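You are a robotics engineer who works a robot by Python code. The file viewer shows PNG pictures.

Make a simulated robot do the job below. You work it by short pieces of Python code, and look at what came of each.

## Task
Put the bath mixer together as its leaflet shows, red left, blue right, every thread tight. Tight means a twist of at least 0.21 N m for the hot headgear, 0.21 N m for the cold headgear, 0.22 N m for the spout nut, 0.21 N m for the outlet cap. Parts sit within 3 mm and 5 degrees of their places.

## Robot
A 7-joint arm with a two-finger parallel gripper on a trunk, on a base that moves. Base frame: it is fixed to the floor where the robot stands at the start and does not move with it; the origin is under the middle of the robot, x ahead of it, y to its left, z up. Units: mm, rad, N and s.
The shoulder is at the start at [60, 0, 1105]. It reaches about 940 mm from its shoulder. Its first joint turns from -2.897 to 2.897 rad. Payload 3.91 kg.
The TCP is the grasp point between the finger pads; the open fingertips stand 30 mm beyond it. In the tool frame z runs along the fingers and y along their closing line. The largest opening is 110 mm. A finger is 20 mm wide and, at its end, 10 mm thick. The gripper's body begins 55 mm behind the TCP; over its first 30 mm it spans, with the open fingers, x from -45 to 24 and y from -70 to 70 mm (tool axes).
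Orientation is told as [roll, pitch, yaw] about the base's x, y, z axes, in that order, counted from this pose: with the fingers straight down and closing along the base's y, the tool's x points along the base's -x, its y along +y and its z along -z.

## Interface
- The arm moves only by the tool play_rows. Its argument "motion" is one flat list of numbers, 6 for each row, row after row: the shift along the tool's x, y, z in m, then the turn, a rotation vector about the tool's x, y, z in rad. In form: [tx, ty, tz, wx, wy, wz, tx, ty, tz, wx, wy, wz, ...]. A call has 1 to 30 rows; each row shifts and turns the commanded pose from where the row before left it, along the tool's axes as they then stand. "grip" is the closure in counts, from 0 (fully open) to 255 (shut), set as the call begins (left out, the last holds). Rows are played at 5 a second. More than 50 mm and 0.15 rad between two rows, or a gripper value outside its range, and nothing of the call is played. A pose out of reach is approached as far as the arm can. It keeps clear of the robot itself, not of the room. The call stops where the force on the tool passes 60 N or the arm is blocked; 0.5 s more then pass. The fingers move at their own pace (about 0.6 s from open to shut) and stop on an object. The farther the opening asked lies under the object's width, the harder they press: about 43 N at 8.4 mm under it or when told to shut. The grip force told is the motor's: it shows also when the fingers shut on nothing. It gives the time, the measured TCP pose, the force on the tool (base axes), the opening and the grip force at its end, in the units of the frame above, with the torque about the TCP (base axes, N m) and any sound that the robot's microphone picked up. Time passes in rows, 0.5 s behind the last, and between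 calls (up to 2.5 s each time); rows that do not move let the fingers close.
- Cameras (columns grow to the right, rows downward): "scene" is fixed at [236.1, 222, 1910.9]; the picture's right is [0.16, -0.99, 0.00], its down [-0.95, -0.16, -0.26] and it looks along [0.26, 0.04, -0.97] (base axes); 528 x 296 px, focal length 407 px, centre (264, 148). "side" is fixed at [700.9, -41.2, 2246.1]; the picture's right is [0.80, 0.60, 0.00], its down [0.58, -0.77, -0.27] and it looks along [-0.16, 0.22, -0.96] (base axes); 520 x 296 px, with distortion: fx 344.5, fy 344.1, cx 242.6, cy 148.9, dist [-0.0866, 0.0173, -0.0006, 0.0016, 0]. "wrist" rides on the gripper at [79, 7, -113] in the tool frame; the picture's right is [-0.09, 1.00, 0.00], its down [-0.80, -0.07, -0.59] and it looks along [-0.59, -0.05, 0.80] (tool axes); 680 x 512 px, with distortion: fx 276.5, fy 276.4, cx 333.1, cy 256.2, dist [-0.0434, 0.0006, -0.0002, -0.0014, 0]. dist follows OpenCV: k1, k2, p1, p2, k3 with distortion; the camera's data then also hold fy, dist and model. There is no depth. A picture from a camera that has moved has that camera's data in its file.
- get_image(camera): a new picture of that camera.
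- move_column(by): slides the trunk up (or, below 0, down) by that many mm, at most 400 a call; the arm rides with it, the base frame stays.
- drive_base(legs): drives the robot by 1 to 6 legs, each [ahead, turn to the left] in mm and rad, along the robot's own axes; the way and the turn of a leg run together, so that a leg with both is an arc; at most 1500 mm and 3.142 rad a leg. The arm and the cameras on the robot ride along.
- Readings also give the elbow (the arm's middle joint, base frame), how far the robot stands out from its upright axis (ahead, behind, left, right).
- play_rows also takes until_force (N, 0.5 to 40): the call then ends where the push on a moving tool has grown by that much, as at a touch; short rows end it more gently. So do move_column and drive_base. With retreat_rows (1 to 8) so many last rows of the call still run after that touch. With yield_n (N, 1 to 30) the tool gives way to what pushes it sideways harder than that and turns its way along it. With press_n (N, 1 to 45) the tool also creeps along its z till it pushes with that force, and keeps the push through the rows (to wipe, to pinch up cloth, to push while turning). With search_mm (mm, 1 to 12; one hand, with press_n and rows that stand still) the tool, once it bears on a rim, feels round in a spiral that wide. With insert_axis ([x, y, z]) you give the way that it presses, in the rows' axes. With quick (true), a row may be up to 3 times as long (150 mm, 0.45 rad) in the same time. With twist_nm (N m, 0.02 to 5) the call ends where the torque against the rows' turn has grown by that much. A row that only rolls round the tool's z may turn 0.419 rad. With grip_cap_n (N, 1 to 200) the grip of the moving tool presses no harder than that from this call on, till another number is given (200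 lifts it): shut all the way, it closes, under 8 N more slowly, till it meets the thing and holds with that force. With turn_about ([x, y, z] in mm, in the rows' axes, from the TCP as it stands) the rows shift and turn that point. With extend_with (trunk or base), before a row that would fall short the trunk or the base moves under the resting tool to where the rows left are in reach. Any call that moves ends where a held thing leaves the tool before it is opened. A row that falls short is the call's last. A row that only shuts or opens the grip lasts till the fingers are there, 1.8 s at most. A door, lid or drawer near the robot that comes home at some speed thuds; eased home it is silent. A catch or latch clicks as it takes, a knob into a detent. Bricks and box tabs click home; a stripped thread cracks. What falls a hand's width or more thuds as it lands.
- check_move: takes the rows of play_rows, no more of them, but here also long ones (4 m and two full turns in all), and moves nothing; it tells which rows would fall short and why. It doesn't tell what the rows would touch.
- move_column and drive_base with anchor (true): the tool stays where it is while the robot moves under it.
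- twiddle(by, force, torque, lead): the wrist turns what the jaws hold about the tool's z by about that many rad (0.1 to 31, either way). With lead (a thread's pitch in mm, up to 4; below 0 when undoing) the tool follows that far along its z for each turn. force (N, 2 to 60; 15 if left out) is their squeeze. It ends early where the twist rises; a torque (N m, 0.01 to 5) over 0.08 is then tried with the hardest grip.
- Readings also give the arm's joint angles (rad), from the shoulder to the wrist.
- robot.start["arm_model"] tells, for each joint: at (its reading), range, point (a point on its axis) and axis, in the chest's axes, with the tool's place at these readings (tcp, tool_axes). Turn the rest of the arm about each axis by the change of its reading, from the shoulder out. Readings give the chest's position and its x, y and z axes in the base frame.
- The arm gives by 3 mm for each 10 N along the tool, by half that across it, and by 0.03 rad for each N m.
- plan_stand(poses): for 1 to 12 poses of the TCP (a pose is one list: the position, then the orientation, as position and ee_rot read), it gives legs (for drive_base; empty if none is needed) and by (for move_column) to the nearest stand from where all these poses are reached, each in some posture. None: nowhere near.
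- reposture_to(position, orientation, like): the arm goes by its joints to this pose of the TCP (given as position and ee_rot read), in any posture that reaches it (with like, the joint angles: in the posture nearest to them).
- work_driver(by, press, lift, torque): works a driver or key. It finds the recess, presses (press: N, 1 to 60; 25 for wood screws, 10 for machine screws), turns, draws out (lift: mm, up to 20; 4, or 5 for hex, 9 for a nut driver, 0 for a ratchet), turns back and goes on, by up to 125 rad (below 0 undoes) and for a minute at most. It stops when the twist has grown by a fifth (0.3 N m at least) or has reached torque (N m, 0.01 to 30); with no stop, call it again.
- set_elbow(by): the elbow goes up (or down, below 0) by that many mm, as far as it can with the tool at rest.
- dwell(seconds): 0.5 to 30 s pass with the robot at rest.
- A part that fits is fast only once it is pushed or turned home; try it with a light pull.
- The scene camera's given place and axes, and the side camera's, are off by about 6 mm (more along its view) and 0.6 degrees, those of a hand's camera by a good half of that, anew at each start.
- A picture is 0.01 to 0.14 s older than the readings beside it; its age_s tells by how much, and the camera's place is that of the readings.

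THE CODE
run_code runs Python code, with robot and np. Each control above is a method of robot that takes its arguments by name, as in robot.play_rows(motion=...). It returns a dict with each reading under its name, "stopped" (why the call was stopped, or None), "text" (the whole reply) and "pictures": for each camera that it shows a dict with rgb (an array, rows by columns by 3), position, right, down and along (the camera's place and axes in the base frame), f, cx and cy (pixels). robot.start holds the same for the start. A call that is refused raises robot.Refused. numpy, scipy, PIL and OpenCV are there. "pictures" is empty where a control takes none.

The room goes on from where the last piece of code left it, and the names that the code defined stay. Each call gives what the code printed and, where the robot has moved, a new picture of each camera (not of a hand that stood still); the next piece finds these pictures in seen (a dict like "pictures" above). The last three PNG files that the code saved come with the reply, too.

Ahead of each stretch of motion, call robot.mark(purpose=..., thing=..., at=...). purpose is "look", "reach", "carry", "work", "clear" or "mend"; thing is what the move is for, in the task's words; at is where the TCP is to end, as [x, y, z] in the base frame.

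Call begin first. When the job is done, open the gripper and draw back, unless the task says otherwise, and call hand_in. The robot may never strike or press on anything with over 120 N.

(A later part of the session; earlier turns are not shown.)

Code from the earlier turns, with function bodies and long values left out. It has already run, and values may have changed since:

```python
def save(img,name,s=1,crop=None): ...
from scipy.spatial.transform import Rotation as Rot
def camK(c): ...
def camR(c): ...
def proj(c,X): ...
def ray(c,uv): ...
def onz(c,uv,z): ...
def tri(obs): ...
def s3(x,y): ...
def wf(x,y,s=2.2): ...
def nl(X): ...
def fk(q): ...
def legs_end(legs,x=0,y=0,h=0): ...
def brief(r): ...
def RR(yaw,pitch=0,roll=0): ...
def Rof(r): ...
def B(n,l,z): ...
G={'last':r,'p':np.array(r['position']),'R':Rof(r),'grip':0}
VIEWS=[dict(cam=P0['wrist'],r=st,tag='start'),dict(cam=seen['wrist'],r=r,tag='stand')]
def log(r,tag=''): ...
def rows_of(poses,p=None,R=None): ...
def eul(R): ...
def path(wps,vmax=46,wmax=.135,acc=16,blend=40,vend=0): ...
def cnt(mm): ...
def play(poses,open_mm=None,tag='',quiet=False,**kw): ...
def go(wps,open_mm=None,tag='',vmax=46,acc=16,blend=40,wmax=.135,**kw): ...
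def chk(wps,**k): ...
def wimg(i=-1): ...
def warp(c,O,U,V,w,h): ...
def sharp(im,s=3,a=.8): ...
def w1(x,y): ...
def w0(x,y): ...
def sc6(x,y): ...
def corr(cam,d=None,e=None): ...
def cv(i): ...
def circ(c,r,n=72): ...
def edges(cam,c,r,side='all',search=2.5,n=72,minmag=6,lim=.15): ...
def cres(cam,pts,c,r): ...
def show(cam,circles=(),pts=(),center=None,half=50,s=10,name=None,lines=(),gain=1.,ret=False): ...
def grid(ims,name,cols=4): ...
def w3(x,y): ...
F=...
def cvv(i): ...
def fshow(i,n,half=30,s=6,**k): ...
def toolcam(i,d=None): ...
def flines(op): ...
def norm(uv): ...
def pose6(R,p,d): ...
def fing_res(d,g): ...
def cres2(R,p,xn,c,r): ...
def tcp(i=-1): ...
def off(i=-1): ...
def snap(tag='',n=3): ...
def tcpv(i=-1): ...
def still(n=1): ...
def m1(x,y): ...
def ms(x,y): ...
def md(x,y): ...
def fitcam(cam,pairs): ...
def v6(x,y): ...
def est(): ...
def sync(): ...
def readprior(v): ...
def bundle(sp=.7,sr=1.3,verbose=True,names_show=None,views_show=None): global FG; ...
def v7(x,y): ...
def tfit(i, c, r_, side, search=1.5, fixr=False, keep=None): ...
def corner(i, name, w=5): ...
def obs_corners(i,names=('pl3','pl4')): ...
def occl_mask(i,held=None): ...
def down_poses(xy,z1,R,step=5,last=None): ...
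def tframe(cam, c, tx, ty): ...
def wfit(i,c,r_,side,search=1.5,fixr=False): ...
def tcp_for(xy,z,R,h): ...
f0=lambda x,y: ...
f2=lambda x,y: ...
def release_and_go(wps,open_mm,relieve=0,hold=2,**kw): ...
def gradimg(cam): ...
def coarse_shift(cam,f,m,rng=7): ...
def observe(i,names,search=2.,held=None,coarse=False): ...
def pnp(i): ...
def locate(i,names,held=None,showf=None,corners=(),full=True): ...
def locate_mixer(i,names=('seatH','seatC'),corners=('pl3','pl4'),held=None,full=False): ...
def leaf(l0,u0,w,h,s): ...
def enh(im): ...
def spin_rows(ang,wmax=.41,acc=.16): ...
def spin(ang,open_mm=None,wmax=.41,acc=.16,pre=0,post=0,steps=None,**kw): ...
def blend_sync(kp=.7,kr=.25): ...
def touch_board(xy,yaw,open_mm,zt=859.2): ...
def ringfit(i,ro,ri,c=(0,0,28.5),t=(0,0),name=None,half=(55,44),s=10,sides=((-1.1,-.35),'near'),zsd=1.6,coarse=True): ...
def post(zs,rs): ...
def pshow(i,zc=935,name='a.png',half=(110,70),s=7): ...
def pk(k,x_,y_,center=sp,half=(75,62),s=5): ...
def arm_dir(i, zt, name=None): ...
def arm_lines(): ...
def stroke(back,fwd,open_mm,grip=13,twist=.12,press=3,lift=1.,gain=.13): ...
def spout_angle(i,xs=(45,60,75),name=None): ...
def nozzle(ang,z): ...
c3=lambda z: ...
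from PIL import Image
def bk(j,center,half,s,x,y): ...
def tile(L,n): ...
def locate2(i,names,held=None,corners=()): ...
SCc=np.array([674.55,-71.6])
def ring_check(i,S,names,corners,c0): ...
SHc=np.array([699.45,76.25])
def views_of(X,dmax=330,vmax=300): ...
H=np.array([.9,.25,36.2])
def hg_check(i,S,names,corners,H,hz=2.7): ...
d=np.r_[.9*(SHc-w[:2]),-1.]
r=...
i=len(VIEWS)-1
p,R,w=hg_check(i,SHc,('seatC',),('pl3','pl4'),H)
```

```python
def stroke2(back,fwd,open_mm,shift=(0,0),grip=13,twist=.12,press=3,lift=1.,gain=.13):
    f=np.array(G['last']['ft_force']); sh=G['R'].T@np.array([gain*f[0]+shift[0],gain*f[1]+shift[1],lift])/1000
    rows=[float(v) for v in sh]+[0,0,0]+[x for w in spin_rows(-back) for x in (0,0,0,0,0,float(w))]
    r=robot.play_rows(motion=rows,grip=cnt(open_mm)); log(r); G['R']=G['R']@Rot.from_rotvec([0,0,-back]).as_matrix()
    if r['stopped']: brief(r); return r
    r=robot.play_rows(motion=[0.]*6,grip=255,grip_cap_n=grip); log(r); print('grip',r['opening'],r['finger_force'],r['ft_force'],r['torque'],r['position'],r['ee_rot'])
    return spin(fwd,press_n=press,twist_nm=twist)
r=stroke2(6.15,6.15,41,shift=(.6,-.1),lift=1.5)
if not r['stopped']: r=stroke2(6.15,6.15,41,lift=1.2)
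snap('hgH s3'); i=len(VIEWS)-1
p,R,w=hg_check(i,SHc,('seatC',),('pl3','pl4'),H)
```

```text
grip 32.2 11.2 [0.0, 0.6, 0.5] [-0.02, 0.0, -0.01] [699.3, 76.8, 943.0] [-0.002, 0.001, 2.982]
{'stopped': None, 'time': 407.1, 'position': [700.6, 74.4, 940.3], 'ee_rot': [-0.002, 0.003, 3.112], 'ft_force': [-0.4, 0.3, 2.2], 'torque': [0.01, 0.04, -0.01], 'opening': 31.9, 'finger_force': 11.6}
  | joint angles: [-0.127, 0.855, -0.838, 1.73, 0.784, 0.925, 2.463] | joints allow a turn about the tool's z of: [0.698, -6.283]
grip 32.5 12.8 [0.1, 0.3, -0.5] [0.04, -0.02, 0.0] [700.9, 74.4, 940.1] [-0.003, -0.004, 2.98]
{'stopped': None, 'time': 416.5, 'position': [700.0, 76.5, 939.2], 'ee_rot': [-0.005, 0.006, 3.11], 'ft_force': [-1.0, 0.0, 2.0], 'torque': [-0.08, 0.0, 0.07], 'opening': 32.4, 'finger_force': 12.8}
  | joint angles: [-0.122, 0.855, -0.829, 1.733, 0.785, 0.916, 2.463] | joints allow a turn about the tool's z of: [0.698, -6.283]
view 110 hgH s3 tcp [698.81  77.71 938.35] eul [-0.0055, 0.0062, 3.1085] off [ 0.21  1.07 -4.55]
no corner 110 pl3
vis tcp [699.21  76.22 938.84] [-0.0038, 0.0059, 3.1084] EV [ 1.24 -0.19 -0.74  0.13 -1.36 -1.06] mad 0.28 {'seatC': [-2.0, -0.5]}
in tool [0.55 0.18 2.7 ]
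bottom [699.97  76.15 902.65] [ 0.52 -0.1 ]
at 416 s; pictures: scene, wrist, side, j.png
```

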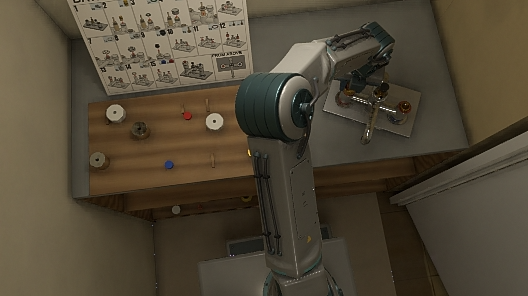

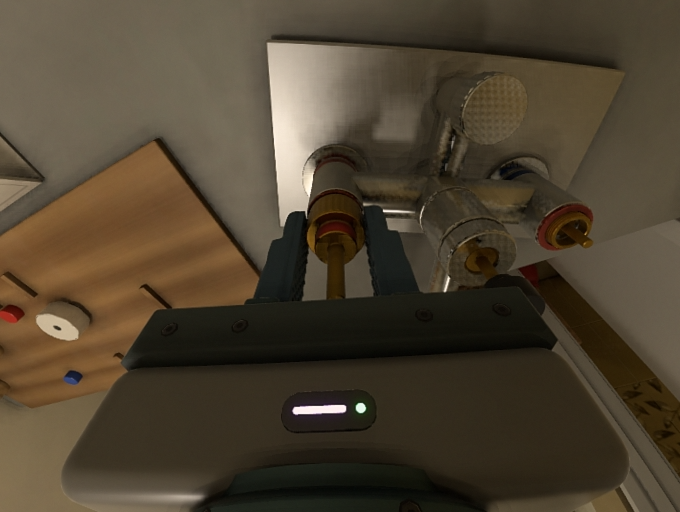

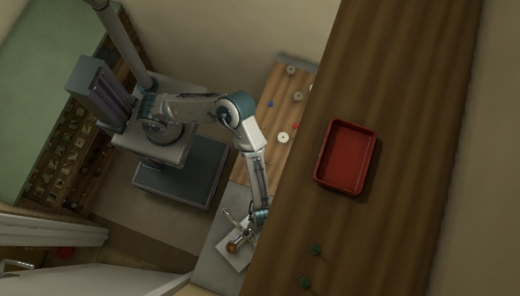

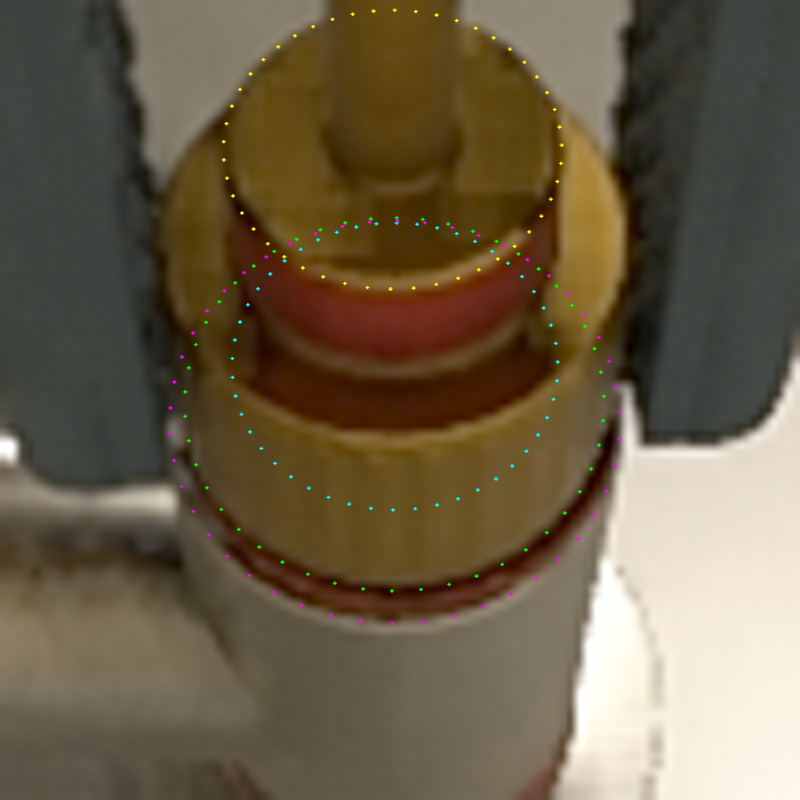

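```python
r=stroke2(6.15,6.15,41,lift=1.2)
snap('hgH s4'); i=len(VIEWS)-1
p,R,w=hg_check(i,SHc,('seatC',),('pl3','pl4') if abs(eul(tcp(i)[1])[2])>2 else ('pl1','pl2'),H)
```

```text
grip 31.9 11.4 [0.8, -2.9, -0.3] [-0.09, -0.01, 0.02] [700.4, 76.5, 938.9] [0.002, 0.0, 2.975]
{'stopped': 'stopped in row 17: the torque grew by the amount asked; the commanded pose is now the measured one', 'time': 426.1, 'position': [698.3, 76.3, 937.5], 'ee_rot': [0.0, 0.002, -3.065], 'ft_force': [-0.7, -1.5, -0.1], 'torque': [0.01, -0.01, -0.07], 'opening': 31.3, 'finger_force': 12.3}
  | joint angles: [-0.11, 0.848, -0.806, 1.733, 0.763, 0.902, 2.372] | joints allow a turn about the tool's z of: [0.873, -6.283] | stopped in row 17: the torque grew by the amount asked; the commanded pose is now the measured one
view 111 hgH s4 tcp [699.23  76.3  935.76] eul [-0.0005, 0.0005, -3.0649] off [ 0.62 -0.34 -7.14]
no corner 111 pl3
vis tcp [698.78  76.25 936.43] [0.0004, 0.0008, -3.066] EV [ 0.03  0.81 -0.28 -0.37 -0.14 -1.42] mad 0.28 {'seatC': [-0.5, -0.5]}
in tool [ 0.12 -0.17  2.7 ]
bottom [698.92  76.42 900.23] [-0.53  0.17]
at 426 s; pictures: scene, wrist, side, j.png
```

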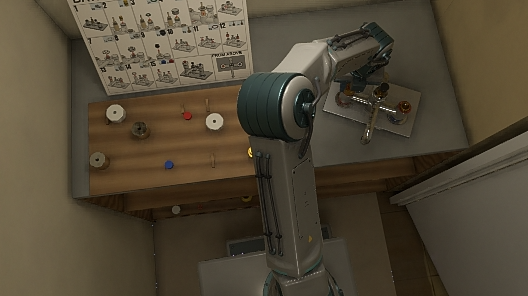

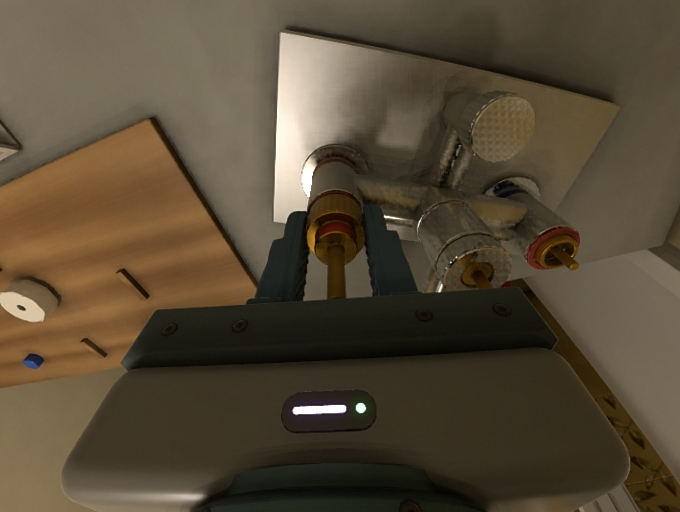

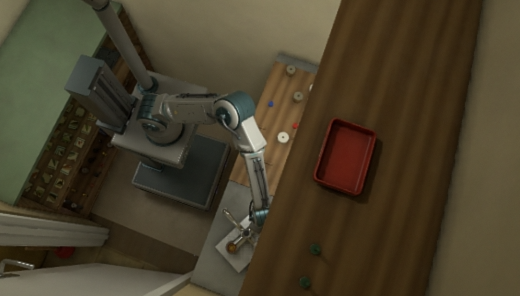

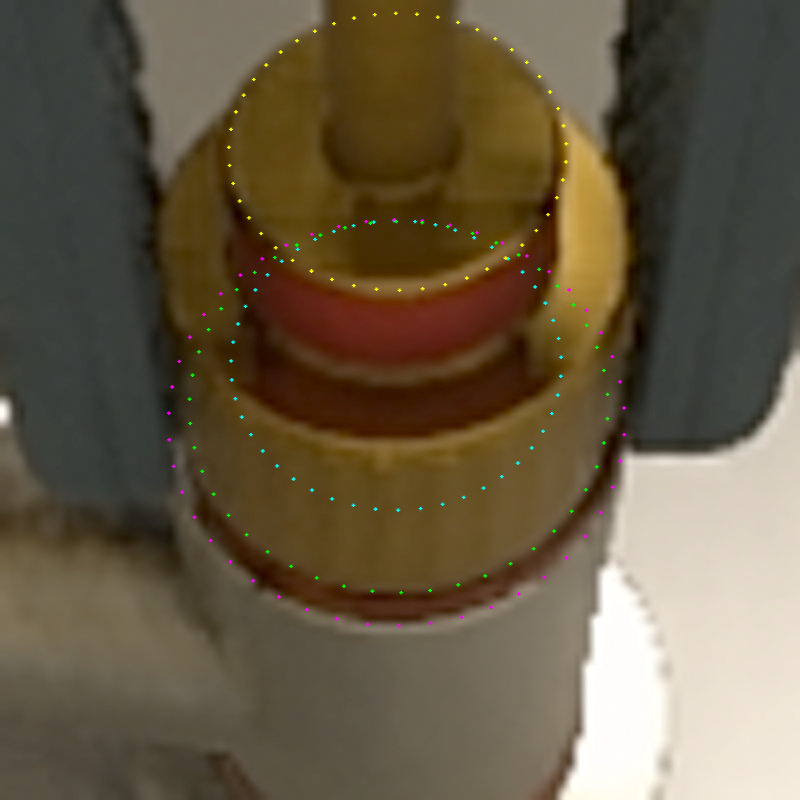

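```python
p,R=tcpv(111); G['p']=p.copy(); G['R']=R.copy()
r=spin(0,steps=[0.]+[.06]*14,twist_nm=.32,grip=255,grip_cap_n=25)
print(r['text'])
```

```text
{'stopped': 'stopped in row 8: the torque grew by the amount asked; the commanded pose is now the measured one', 'time': 429.7, 'position': [698.4, 76.5, 937.4], 'ee_rot': [0.001, 0.0, 2.872], 'ft_force': [-1.3, 0.9, 1.4], 'torque': [0.07, 0.03, -0.16], 'opening': 31.3, 'finger_force': 25.7}
  | joint angles: [-0.148, 0.883, -0.873, 1.731, 0.824, 0.939, 2.676] | joints allow a turn about the tool's z of: [0.524, -6.283] | stopped in row 8: the torque grew by the amount asked; the commanded pose is now the measured one
time: 429.7
position: [698.4, 76.5, 937.4]
ee_rot: [0.001, 0.0, 2.872]
ft_force: [-1.3, 0.9, 1.4]
torque: [0.07, 0.03, -0.16]
opening: 31.3
finger_force: 25.7
joint angles: [-0.148, 0.883, -0.873, 1.731, 0.824, 0.939, 2.676]
elbow: [459.6, 257.3, 1327.9]
joints allow a turn about the tool's z of: [0.524, -6.283]
trunk travel left (down, up): [-551.0, 59.0]
robot x, y, heading: [118.6, 114.4, 0.332]
stands out: [624.0, 257.0, 258.0, 304.0]
chest position: [117.2, 117.4, 1105.4]
chest axes: [[0.9449, 0.3274, -0.0001], [-0.3274, 0.9449, -0.0001], [0.0, 0.0001, 1.0]]
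stopped in row 8: the torque grew by the amount asked; the commanded pose is now the measured one
at 430 s; pictures: scene, wrist, side
```

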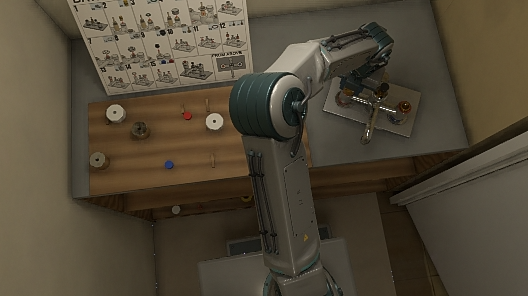

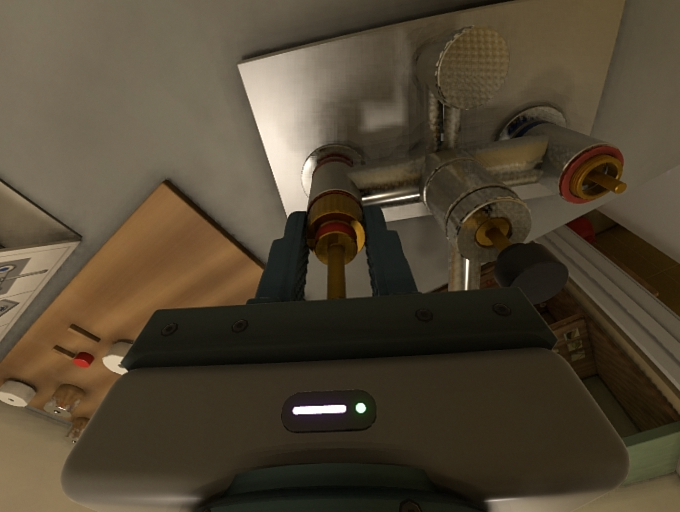

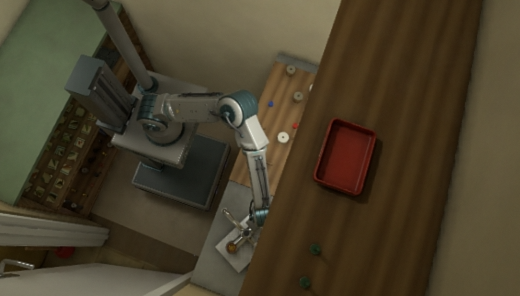

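```python
r=spin(0,steps=[.03]*10,twist_nm=.48)
snap('hgH tight'); i=len(VIEWS)-1
p,R,w=hg_check(i,SHc,('seatC',),('pl3','pl4'),H)
```

```text
{'stopped': None, 'time': 433.6, 'position': [698.4, 76.7, 937.4], 'ee_rot': [0.0, 0.001, 2.598], 'ft_force': [-1.1, -1.0, 0.1], 'torque': [0.0, -0.01, 0.47], 'opening': 31.3, 'finger_force': 25.4}
  | joint angles: [-0.178, 0.911, -0.925, 1.733, 0.873, 0.965, 2.92] | joints allow a turn about the tool's z of: [0.175, -6.283]
view 112 hgH tight tcp [697.97  77.17 936.01] eul [-0.001, 0.0012, 2.595] off [-0.82  0.92 -0.42]
no corner 112 pl3
vis tcp [698.93  76.61 936.26] [-0.0001, 0.0015, 2.5967] EV [-0.36 -0.7  -0.85 -0.35 -1.72  0.89] mad 0.41 {'seatC': [-0.5, 2.5]}
in tool [0.13 0.21 2.7 ]
bottom [698.98  76.34 900.06] [-0.47  0.09]
at 434 s; pictures: scene, wrist, side, j.png
```

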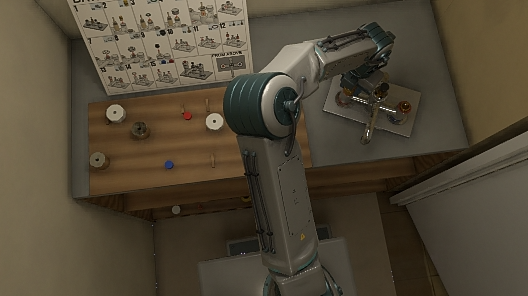

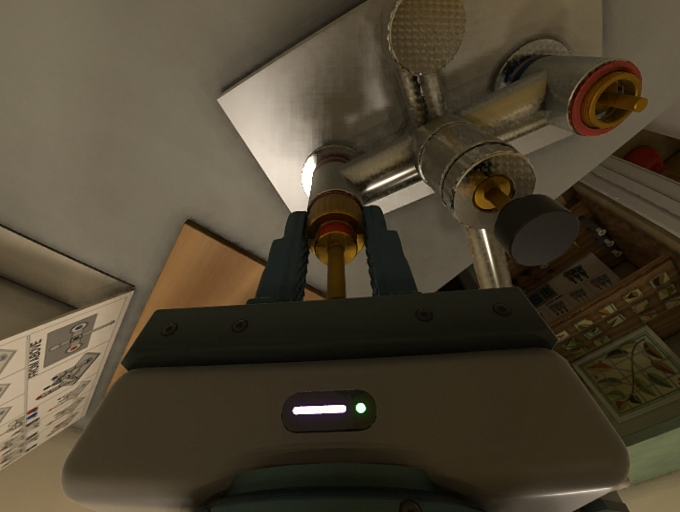

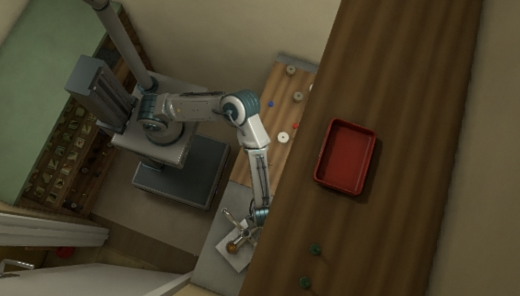

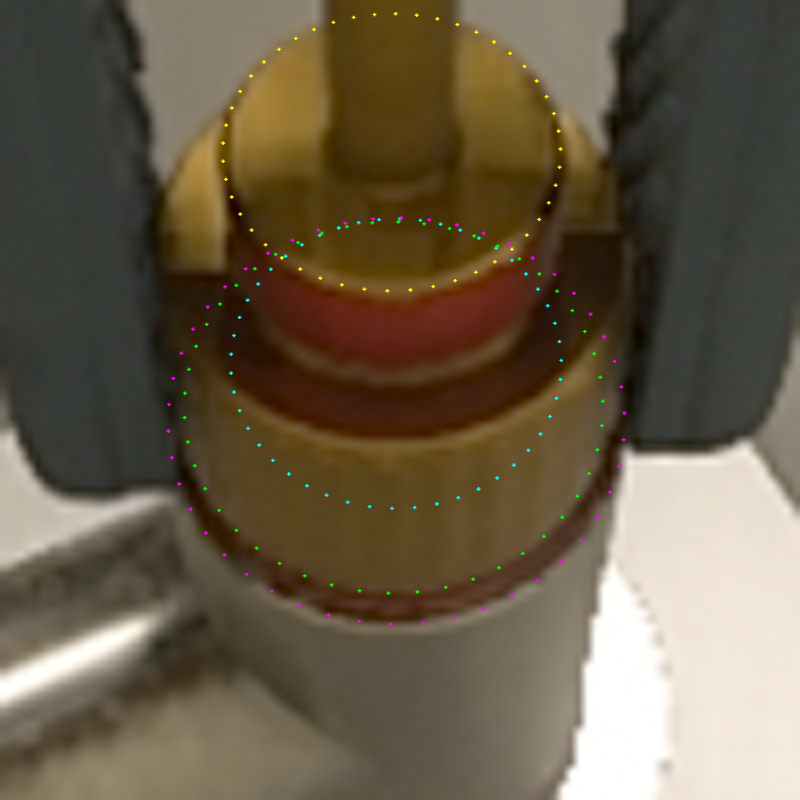

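```python
G['p']=p.copy()+[.3,0,0]; G['R']=RR(2.572)
J=F['hgCm']['c'].copy()
robot.mark(purpose='reach',thing='cold headgear (blue band)',at=[float(J[0]),float(J[1]),865.])
P0=G['p'].copy(); Y=-.4+2*np.pi
Rold=G['R'].copy(); G['R']=RR(2.60)
ps=path([(np.r_[P0[:2],1022],3.3),(np.r_[J[:2],985],Y-.3),(np.r_[J[:2],893],Y)],blend=14,wmax=.145)
G['R']=Rold
ps=[(P0,RR(2.597)),(P0,RR(2.6))]+ps
print(len(ps)); 
for q in ps[:14]: print(q[0],round(eul(q[1])[2],2))
r=play(ps,open_mm=48)
snap('hgC hover'); i=len(VIEWS)-1
p,R=locate(i,['hgCm','hgCt','blue'],showf=['hgCm','hgCt'])
show(cvv(i),[(F['hgCt']['c'],4),(F['hgCm']['c'],11),(np.r_[J[:2],851],16.3),(np.r_[J[:2],829.3],16.)],center=F['hgCm']['c'],half=60,s=7,gain=1.4,name='/tmp/j.png');
```

```text
28
[699.23  76.61 936.26] 2.6
[699.23  76.61 936.26] 2.6
[699.23  76.61 940.45] 2.63
[699.23  76.61 950.64] 2.72
[699.23  76.61 966.82] 2.85
[699.23  76.61 984.05] 2.99
[ 699.23   76.61 1001.29] 3.13
[ 697.9    78.14 1016.35] -3.01
[ 689.65   87.6  1020.18] -2.87
[ 677.64  101.37 1017.9 ] -2.73
[ 665.63  115.14 1015.62] -2.59
[ 653.63  128.92 1013.34] -2.45
[ 641.62  142.69 1011.06] -2.31
[ 629.61  156.46 1008.78] -2.17
{'stopped': None, 'time': 439.8, 'position': [501.1, 298.3, 894.3], 'ee_rot': [0.0, 0.003, -0.39], 'ft_force': [0.8, 0.4, -0.2], 'torque': [0.03, -0.03, -0.02], 'opening': 48.2, 'finger_force': 0.1}
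  | joint angles: [-0.264, 0.517, -0.162, 2.306, 0.248, 0.337, 0.611] | joints allow a turn about the tool's z of: [3.316, -4.887]
  meas-cmd [-3.23 -1.84  1.3 ] [ 1.2  2.8 10. ]
view 113 hgC hover tcp [501.5  299.03 893.28] eul [-0.0002, 0.0015, -0.391] off [-2.84 -1.11  0.28]
vis tcp [501.29 297.93 893.65] [-0.0006, 0.0018, -0.3909] EV [-1.02  0.51 -0.11 -0.2   0.34  0.35] mad 0.15 {'hgCm': [1.5, -1.0], 'hgCt': [2.0, 0.5]}
  hgCm [504.29 300.23 862.63] [11.01] +- [0.17 0.15 0.34] in tool [-1.95  3.29 31.02]
  hgCt [504.3  300.16 899.93] [3.94] +- [0.19 0.16 0.34] in tool [-1.92  3.2  -6.28]
at 440 s; pictures: scene, wrist, side, j.png
```

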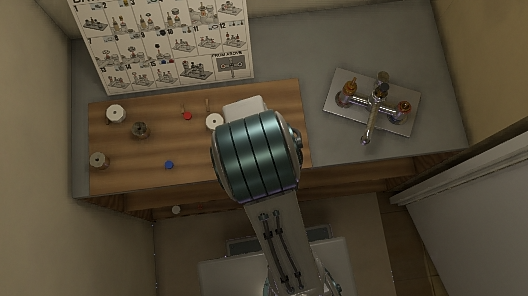

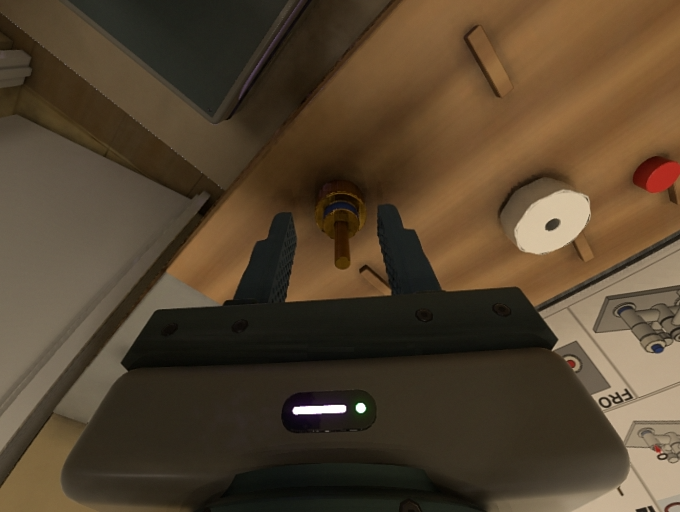

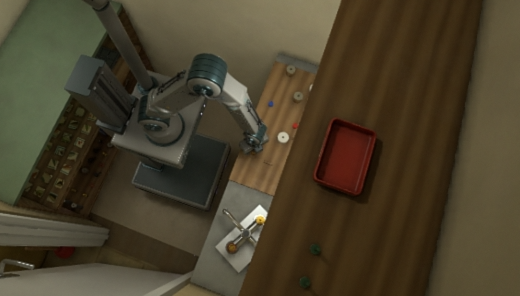

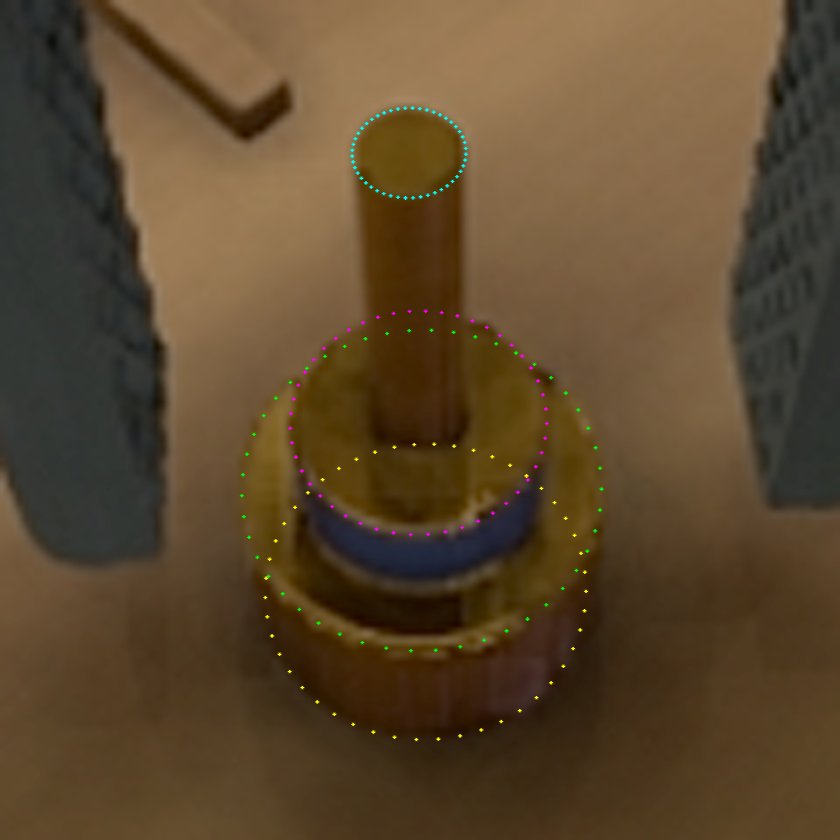

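```python
G['p']=G['p']+.7*(p-G['p']); G['R']=RR(-.393)
J=F['hgCm']['c'].copy()
r=go([(np.r_[J[:2],878],-.393),(np.r_[J[:2],865.],-.393)],open_mm=42,blend=5)
snap('hgC grasp'); i=len(VIEWS)-1
p,R=locate2(i,['hgCm','hgCt','red'])
d=R.T@(J-p); hz=d[2]
if np.linalg.norm(d[:2])<1.8:
    r=robot.play_rows(motion=[0.]*6,grip=255,grip_cap_n=15); log(r); brief(r)
    snap('hgC shut'); i=len(VIEWS)-1
c1,r1,p1=tfit(i,[d[0],0,hz],10.95,'all',search=2.,fixr=True); print(c1)
show(toolcam(i),[(c1,r1),(c1+[0,0,12],16.),(c1+[0,0,33.5],16.)],[p1],center=c1,half=70,s=7,gain=1.5,name='/tmp/j.png');
```

```text
{'stopped': None, 'time': 440.7, 'position': [505.5, 300.2, 865.1], 'ee_rot': [0.0, 0.003, -0.39], 'ft_force': [0.1, 0.1, -0.4], 'torque': [0.02, 0.0, -0.03], 'opening': 42.3, 'finger_force': 0.0}
  | joint angles: [-0.232, 0.597, -0.127, 2.288, 0.271, 0.272, 0.592] | joints allow a turn about the tool's z of: [3.316, -5.061]
  meas-cmd [ 1.21 -0.03  0.1 ] [1.1 2.8 3. ]
view 114 hgC grasp tcp [505.08 300.04 866.77] eul [-0.0021, 0.0031, -0.3903] off [ 0.79 -0.19  1.77]
vis tcp [504.62 299.92 866.1 ] [-0.0016, 0.0033, -0.3903] mad 0.18 in tool [0.41 0.17 3.47]
{'stopped': None, 'time': 441.9, 'position': [503.4, 299.9, 866.4], 'ee_rot': [0.0, 0.003, -0.39], 'ft_force': [0.1, 0.4, -0.4], 'torque': [-0.03, 0.03, -0.01], 'opening': 31.8, 'finger_force': 13.2}
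  | mean force: [-0.01, 0.1, 0.15] | joint angles: [-0.234, 0.595, -0.127, 2.288, 0.269, 0.274, 0.592] | joints allow a turn about the tool's z of: [3.316, -5.061]
view 115 hgC shut tcp [504.9  299.82 864.96] eul [-0.001, 0.0019, -0.3916] off [ 0.61 -0.42 -0.04]
[0.68 0.22 3.47]
at 442 s; pictures: scene, wrist, side, j.png
```

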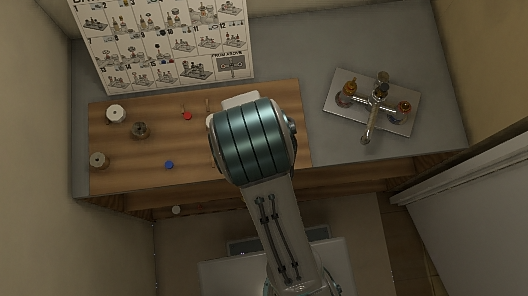

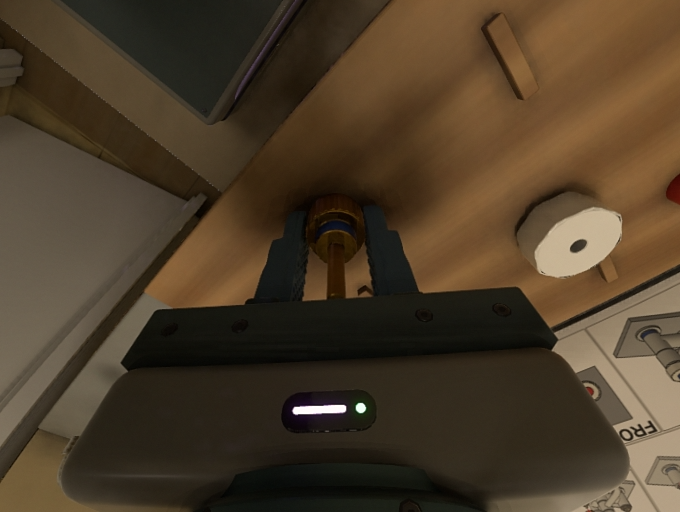

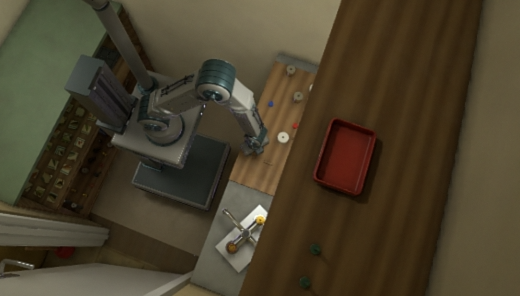

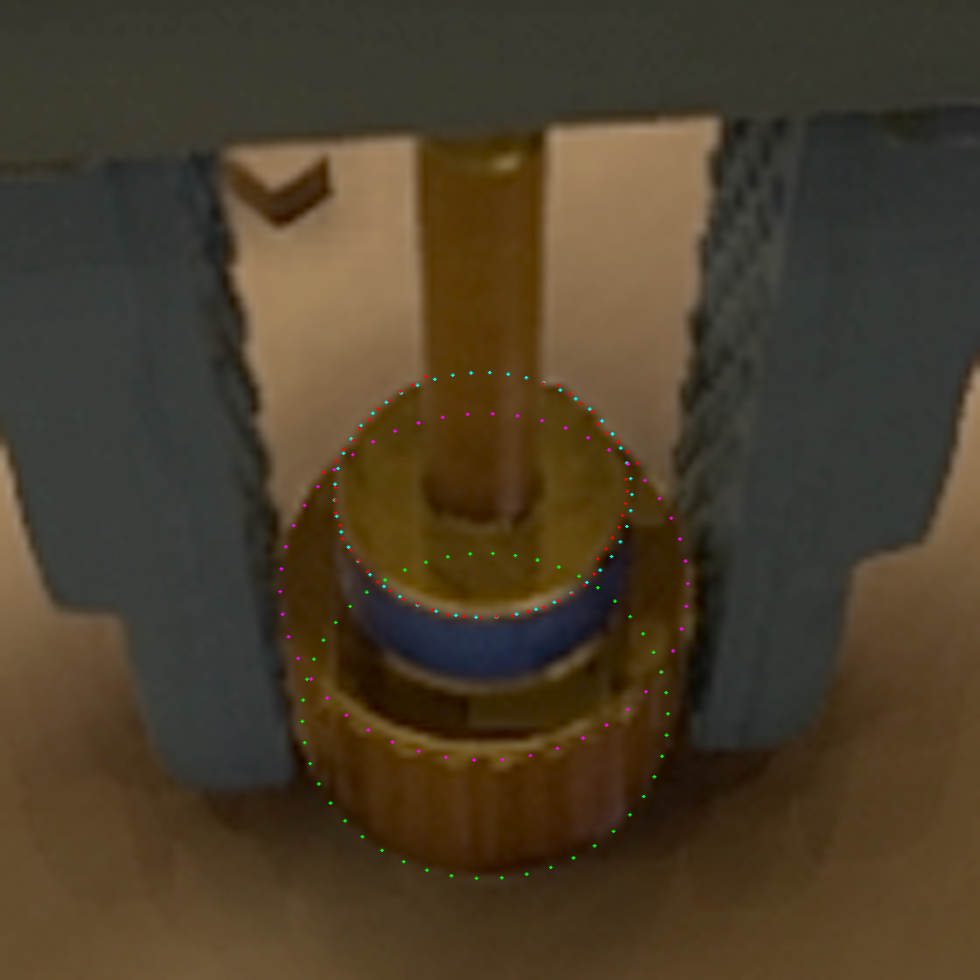

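```python
F['knob']=dict(c=np.array([687.3,2.0,975.9]),r=[10.95],sides=['far'])
F['capT']=dict(c=np.array([750.1,-8.6,905.]),r=[15.7],sides=['far'])
for s_ in (2.5,1.3):
    for j in (83,88,93,94,99,105,106,107,108,112): observe(j,['knob'],s_)
    for j in (68,71,74,83,88,105,106,107,108,109,110,111): observe(j,['capT'],s_)
    bundle(verbose=False)
for n in ('knob','capT','seatH','seatC'): print(n,F[n]['c'],F[n]['r'],F[n]['sd'])
Image.fromarray(tile([fshow(j,'knob',half=35,s=5,gain=1.5) for j in (83,88,105,112)]+[fshow(j,'capT',half=35,s=5,gain=1.5) for j in (74,83,105,111)],4)).save('/tmp/k.png')
H=np.array([.7,.2,36.8])
robot.mark(purpose='carry',thing='cold headgear, onto the right seat',at=[float(SCc[0]),float(SCc[1]),943.])
Y0=2.85
Rv=RR(Y0); t=tcp_for(SCc,961,Rv,H)
r=go([(np.r_[G['p'][:2],975],-.2),(np.r_[615,40,1030],None),(np.r_[t[:2],1020],Y0-.15),(t,Y0)],blend=28,wmax=.145)
snap('hgC over'); i=len(VIEWS)-1
```

```text
knob [686.91   2.29 976.72] [np.float64(10.845587547783788)] [0.09 0.08 0.33]
capT [749.99  -8.4  904.75] [np.float64(15.464034985595854)] [0.1  0.1  0.36]
seatH [699.46  76.11 907.02] [np.float64(11.773428129085259), np.float64(9.96604215385345)] [0.08 0.1  0.34]
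seatC [674.48 -71.38 906.96] [np.float64(12.328561012595998), np.float64(9.697426143279795)] [0.09 0.12 0.34]
{'stopped': None, 'time': 447.7, 'position': [674.0, -71.0, 961.3], 'ee_rot': [-0.003, 0.002, 2.851], 'ft_force': [0.3, 0.5, -2.5], 'torque': [-0.02, 0.0, 0.01], 'opening': 31.8, 'finger_force': 13.3}
  | joint angles: [1.051, 0.707, 0.454, 1.677, -0.387, 0.843, -2.948] | joints allow a turn about the tool's z of: [6.283, -0.524]
  meas-cmd [0.06 0.21 0.3 ] [ 2.3 -2.8  1. ]
view 116 hgC over tcp [672.88 -69.02 959.82] eul [-0.0037, 0.0039, 2.8496] off [-1.05  2.19 -1.18]
at 448 s; pictures: scene, wrist, side, k.png
```

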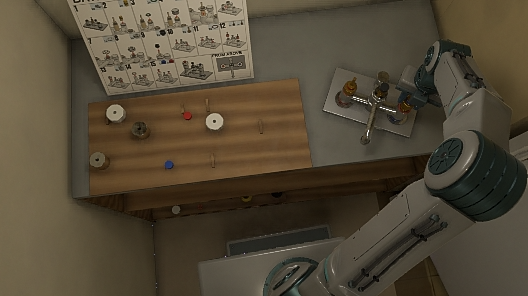

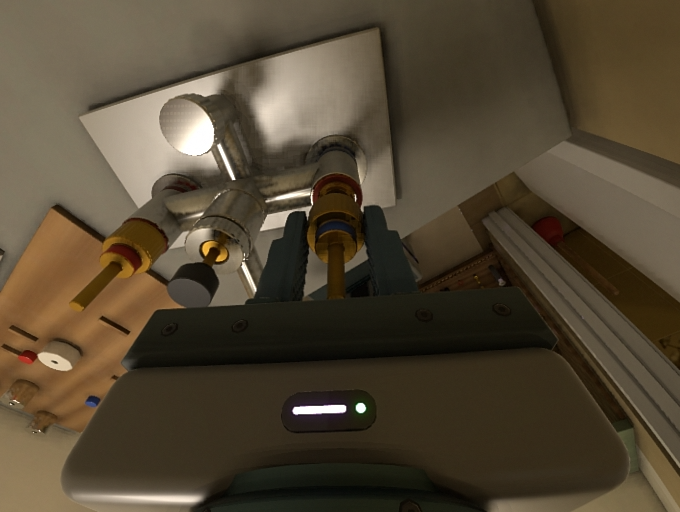

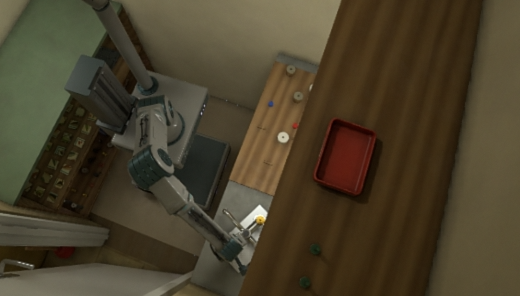

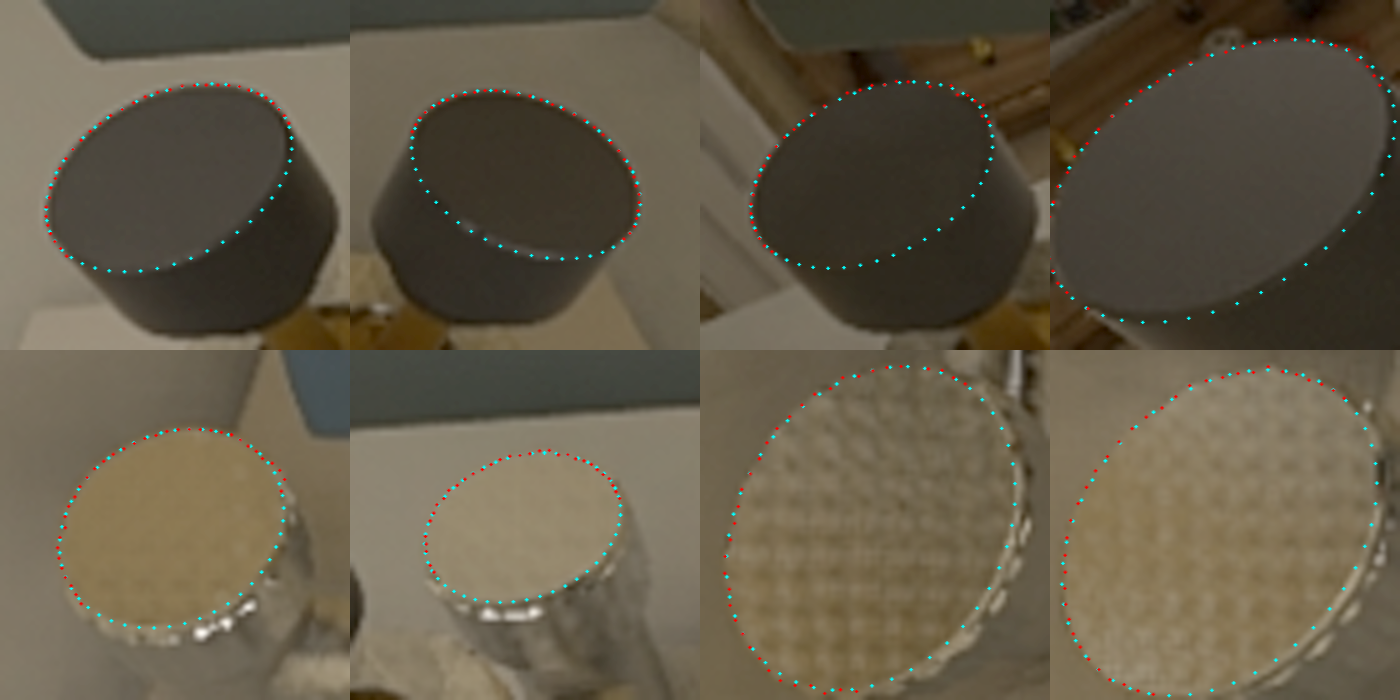

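```python
print(G['last']['elbow'],nl(np.array(G['last']['elbow'])))
p,R,w=hg_check(116,SCc,('knob','capT'),('pl3','pl4','pl2'),H,hz=3.4)
```

```text
[388.9, -28.2, 1371.5] [ 363.6 -140.9 1371.5]
no corner 116 pl2
vis tcp [672.75 -70.1  960.66] [-0.0027, 0.0024, 2.8485] EV [ 1.    0.08 -0.84  1.41 -0.3  -1.59] mad 0.23 {'knob': [-0.5, 0.0], 'capT': [-1.0, -0.5]}
in tool [0.65 0.21 3.4 ]
bottom [673.42 -70.42 923.86] [-1.13  1.18]
at 448 s; pictures: j.png
```

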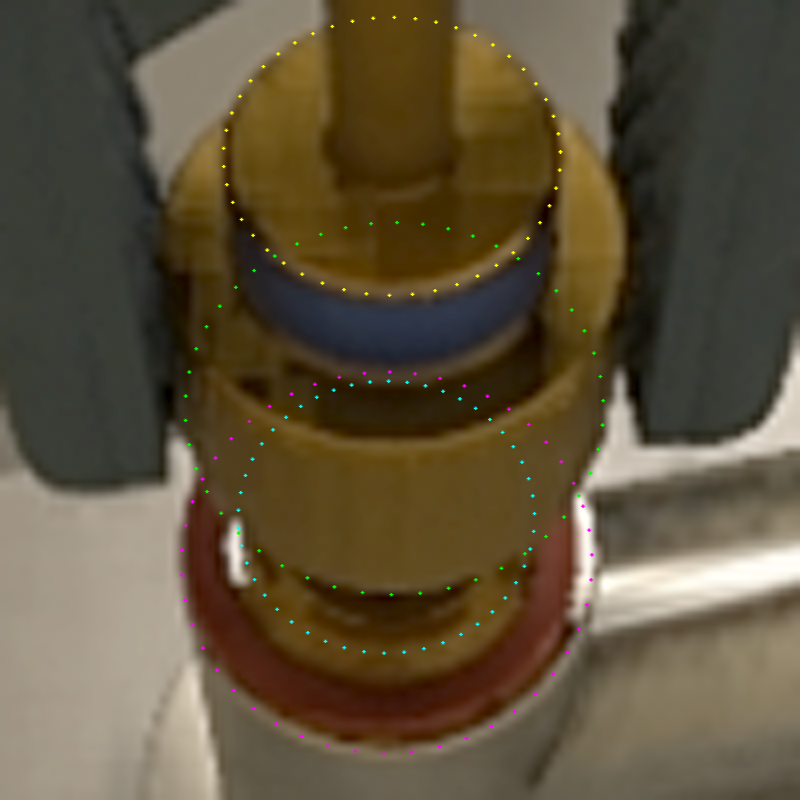

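```python
SCc=np.array([674.5,-71.5])
t=tcp_for(SCc,946,G['R'],H)
G['p']=np.r_[t[:2]+.75*(w[:2]-SCc),G['p'][2]-.2]
r=play(down_poses(t[:2],t[2],G['R'],step=3.5),until_force=3)
snap('hgC near'); i=len(VIEWS)-1
p,R,w=hg_check(i,SCc,('knob','capT'),('pl3','pl4'),H,hz=3.4)
if not r['stopped'] and np.linalg.norm(w[:2]-SCc)<.8:
    P0=G['p']+np.r_[.6*(SCc-w[:2]),0]
    r=play([(P0-[0,0,d_],G['R']) for d_ in (1.3,2.6,3.9,5.2,6.5,7.8,9)],until_force=4)
    G['p'][2]=r['position'][2]-.5
    snap('hgC down'); i=len(VIEWS)-1
    p,R,w=hg_check(i,SCc,('knob','capT'),('pl3','pl4'),H,hz=3.4)
```

```text
{'stopped': "stopped in row 5: the force on the tool changed by as much as was asked; the commanded pose now lies on the row's line, as far along as the tool got", 'time': 449.2, 'position': [676.7, -71.8, 948.9], 'ee_rot': [-0.004, 0.001, 2.849], 'ft_force': [-0.7, 0.2, -1.5], 'torque': [0.01, 0.03, 0.01], 'opening': 31.8, 'finger_force': 13.1}
  | joint angles: [1.101, 0.757, 0.534, 1.667, -0.48, 0.85, -2.88] | joints allow a turn about the tool's z of: [6.283, -0.524] | stopped in row 5: the force on the tool changed by as much as was asked; the commanded pose now lies on the row's line, as far along as the tool got
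  meas-cmd [ 2.81 -0.69  2.9 ] [ 3.5 -2.1 -1. ]
view 117 hgC near tcp [675.87 -71.72 947.87] eul [-0.0052, 0.0009, 2.8476] off [ 1.98 -0.61  1.87]
no corner 117 pl4
vis tcp [676.21 -71.67 948.47] [-0.0047, 0.0006, 2.8474] EV [-0.21  0.08 -0.67  0.22 -0.27 -0.5 ] mad 0.14 {'knob': [0.0, 0.0], 'capT': [0.5, 0.0]}
in tool [0.65 0.21 3.4 ]
bottom [676.85 -71.91 911.67] [ 2.35 -0.41]
at 449 s; pictures: scene, wrist, side, j.png
```

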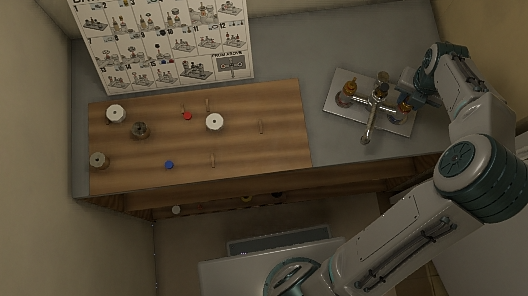

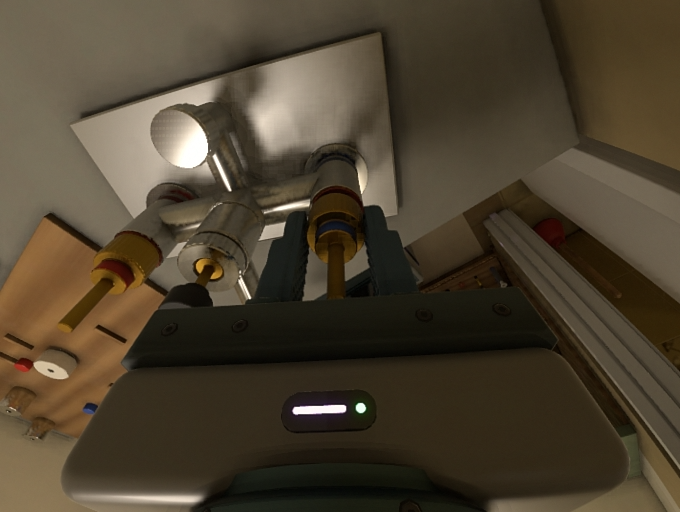

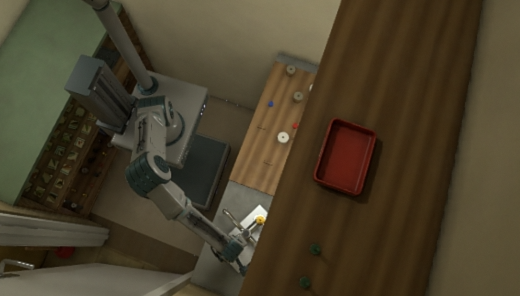

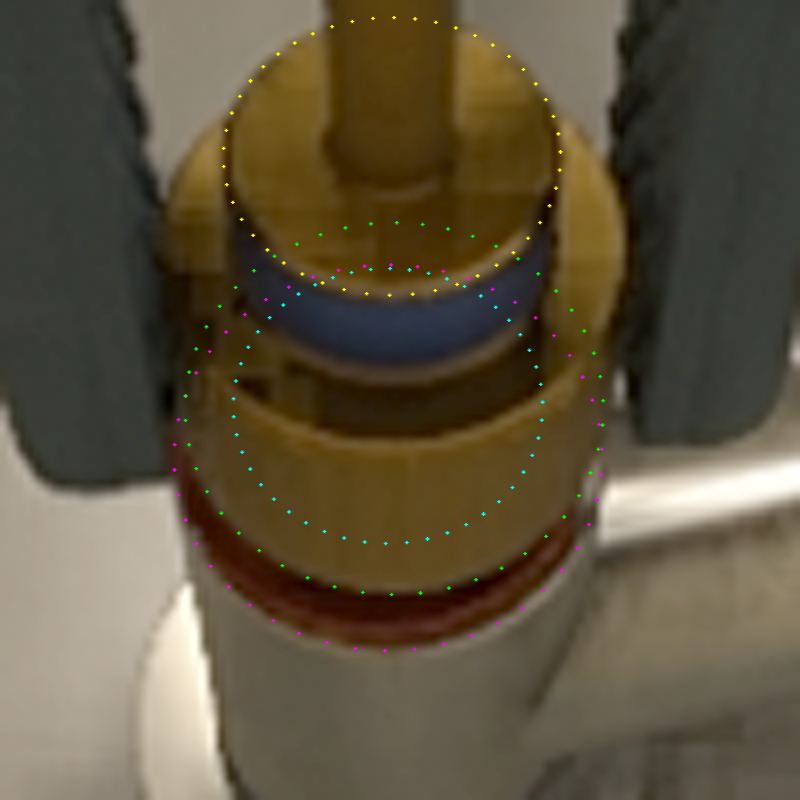

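```python
G['p']=p.copy(); G['R']=Rot.from_rotvec([-.003,.001,0]).as_matrix()@G['R']
t=tcp_for(SCc,p[2],RR(Y0),H)
d=t-p
r=play([(p+d*.4+[0,0,.8],RR(Y0)),(p+d*.85+[0,0,.5],RR(Y0))])
snap('hgC centred'); i=len(VIEWS)-1
p,R,w=hg_check(i,SCc,('knob','capT'),('pl3','pl4'),H,hz=3.4)
```

```text
{'stopped': None, 'time': 450.0, 'position': [674.9, -71.9, 951.1], 'ee_rot': [-0.004, 0.001, 2.849], 'ft_force': [0.2, -0.7, -2.5], 'torque': [0.05, 0.03, -0.02], 'opening': 31.8, 'finger_force': 13.5}
  | joint angles: [1.143, 0.768, 0.593, 1.676, -0.532, 0.862, -2.843] | joints allow a turn about the tool's z of: [6.283, -0.524]
  meas-cmd [ 0.66 -0.71  2.13] [ 3.5 -2.1 -1. ]
view 118 hgC centred tcp [674.88 -70.79 950.43] eul [-0.0035, 0.0025, 2.851] off [0.65 0.4  1.46]
no corner 118 pl4
vis tcp [673.88 -72.1  949.88] [-0.0026, 0.0011, 2.8497] EV [ 1.57 -0.13  0.71  1.22 -0.11 -1.69] mad 0.23 {'knob': [-4.5, 1.0], 'capT': [-3.0, -0.5]}
in tool [0.64 0.2  3.4 ]
bottom [674.5  -72.4  913.08] [ 0.  -0.9]
at 450 s; pictures: scene, wrist, side, j.png
```

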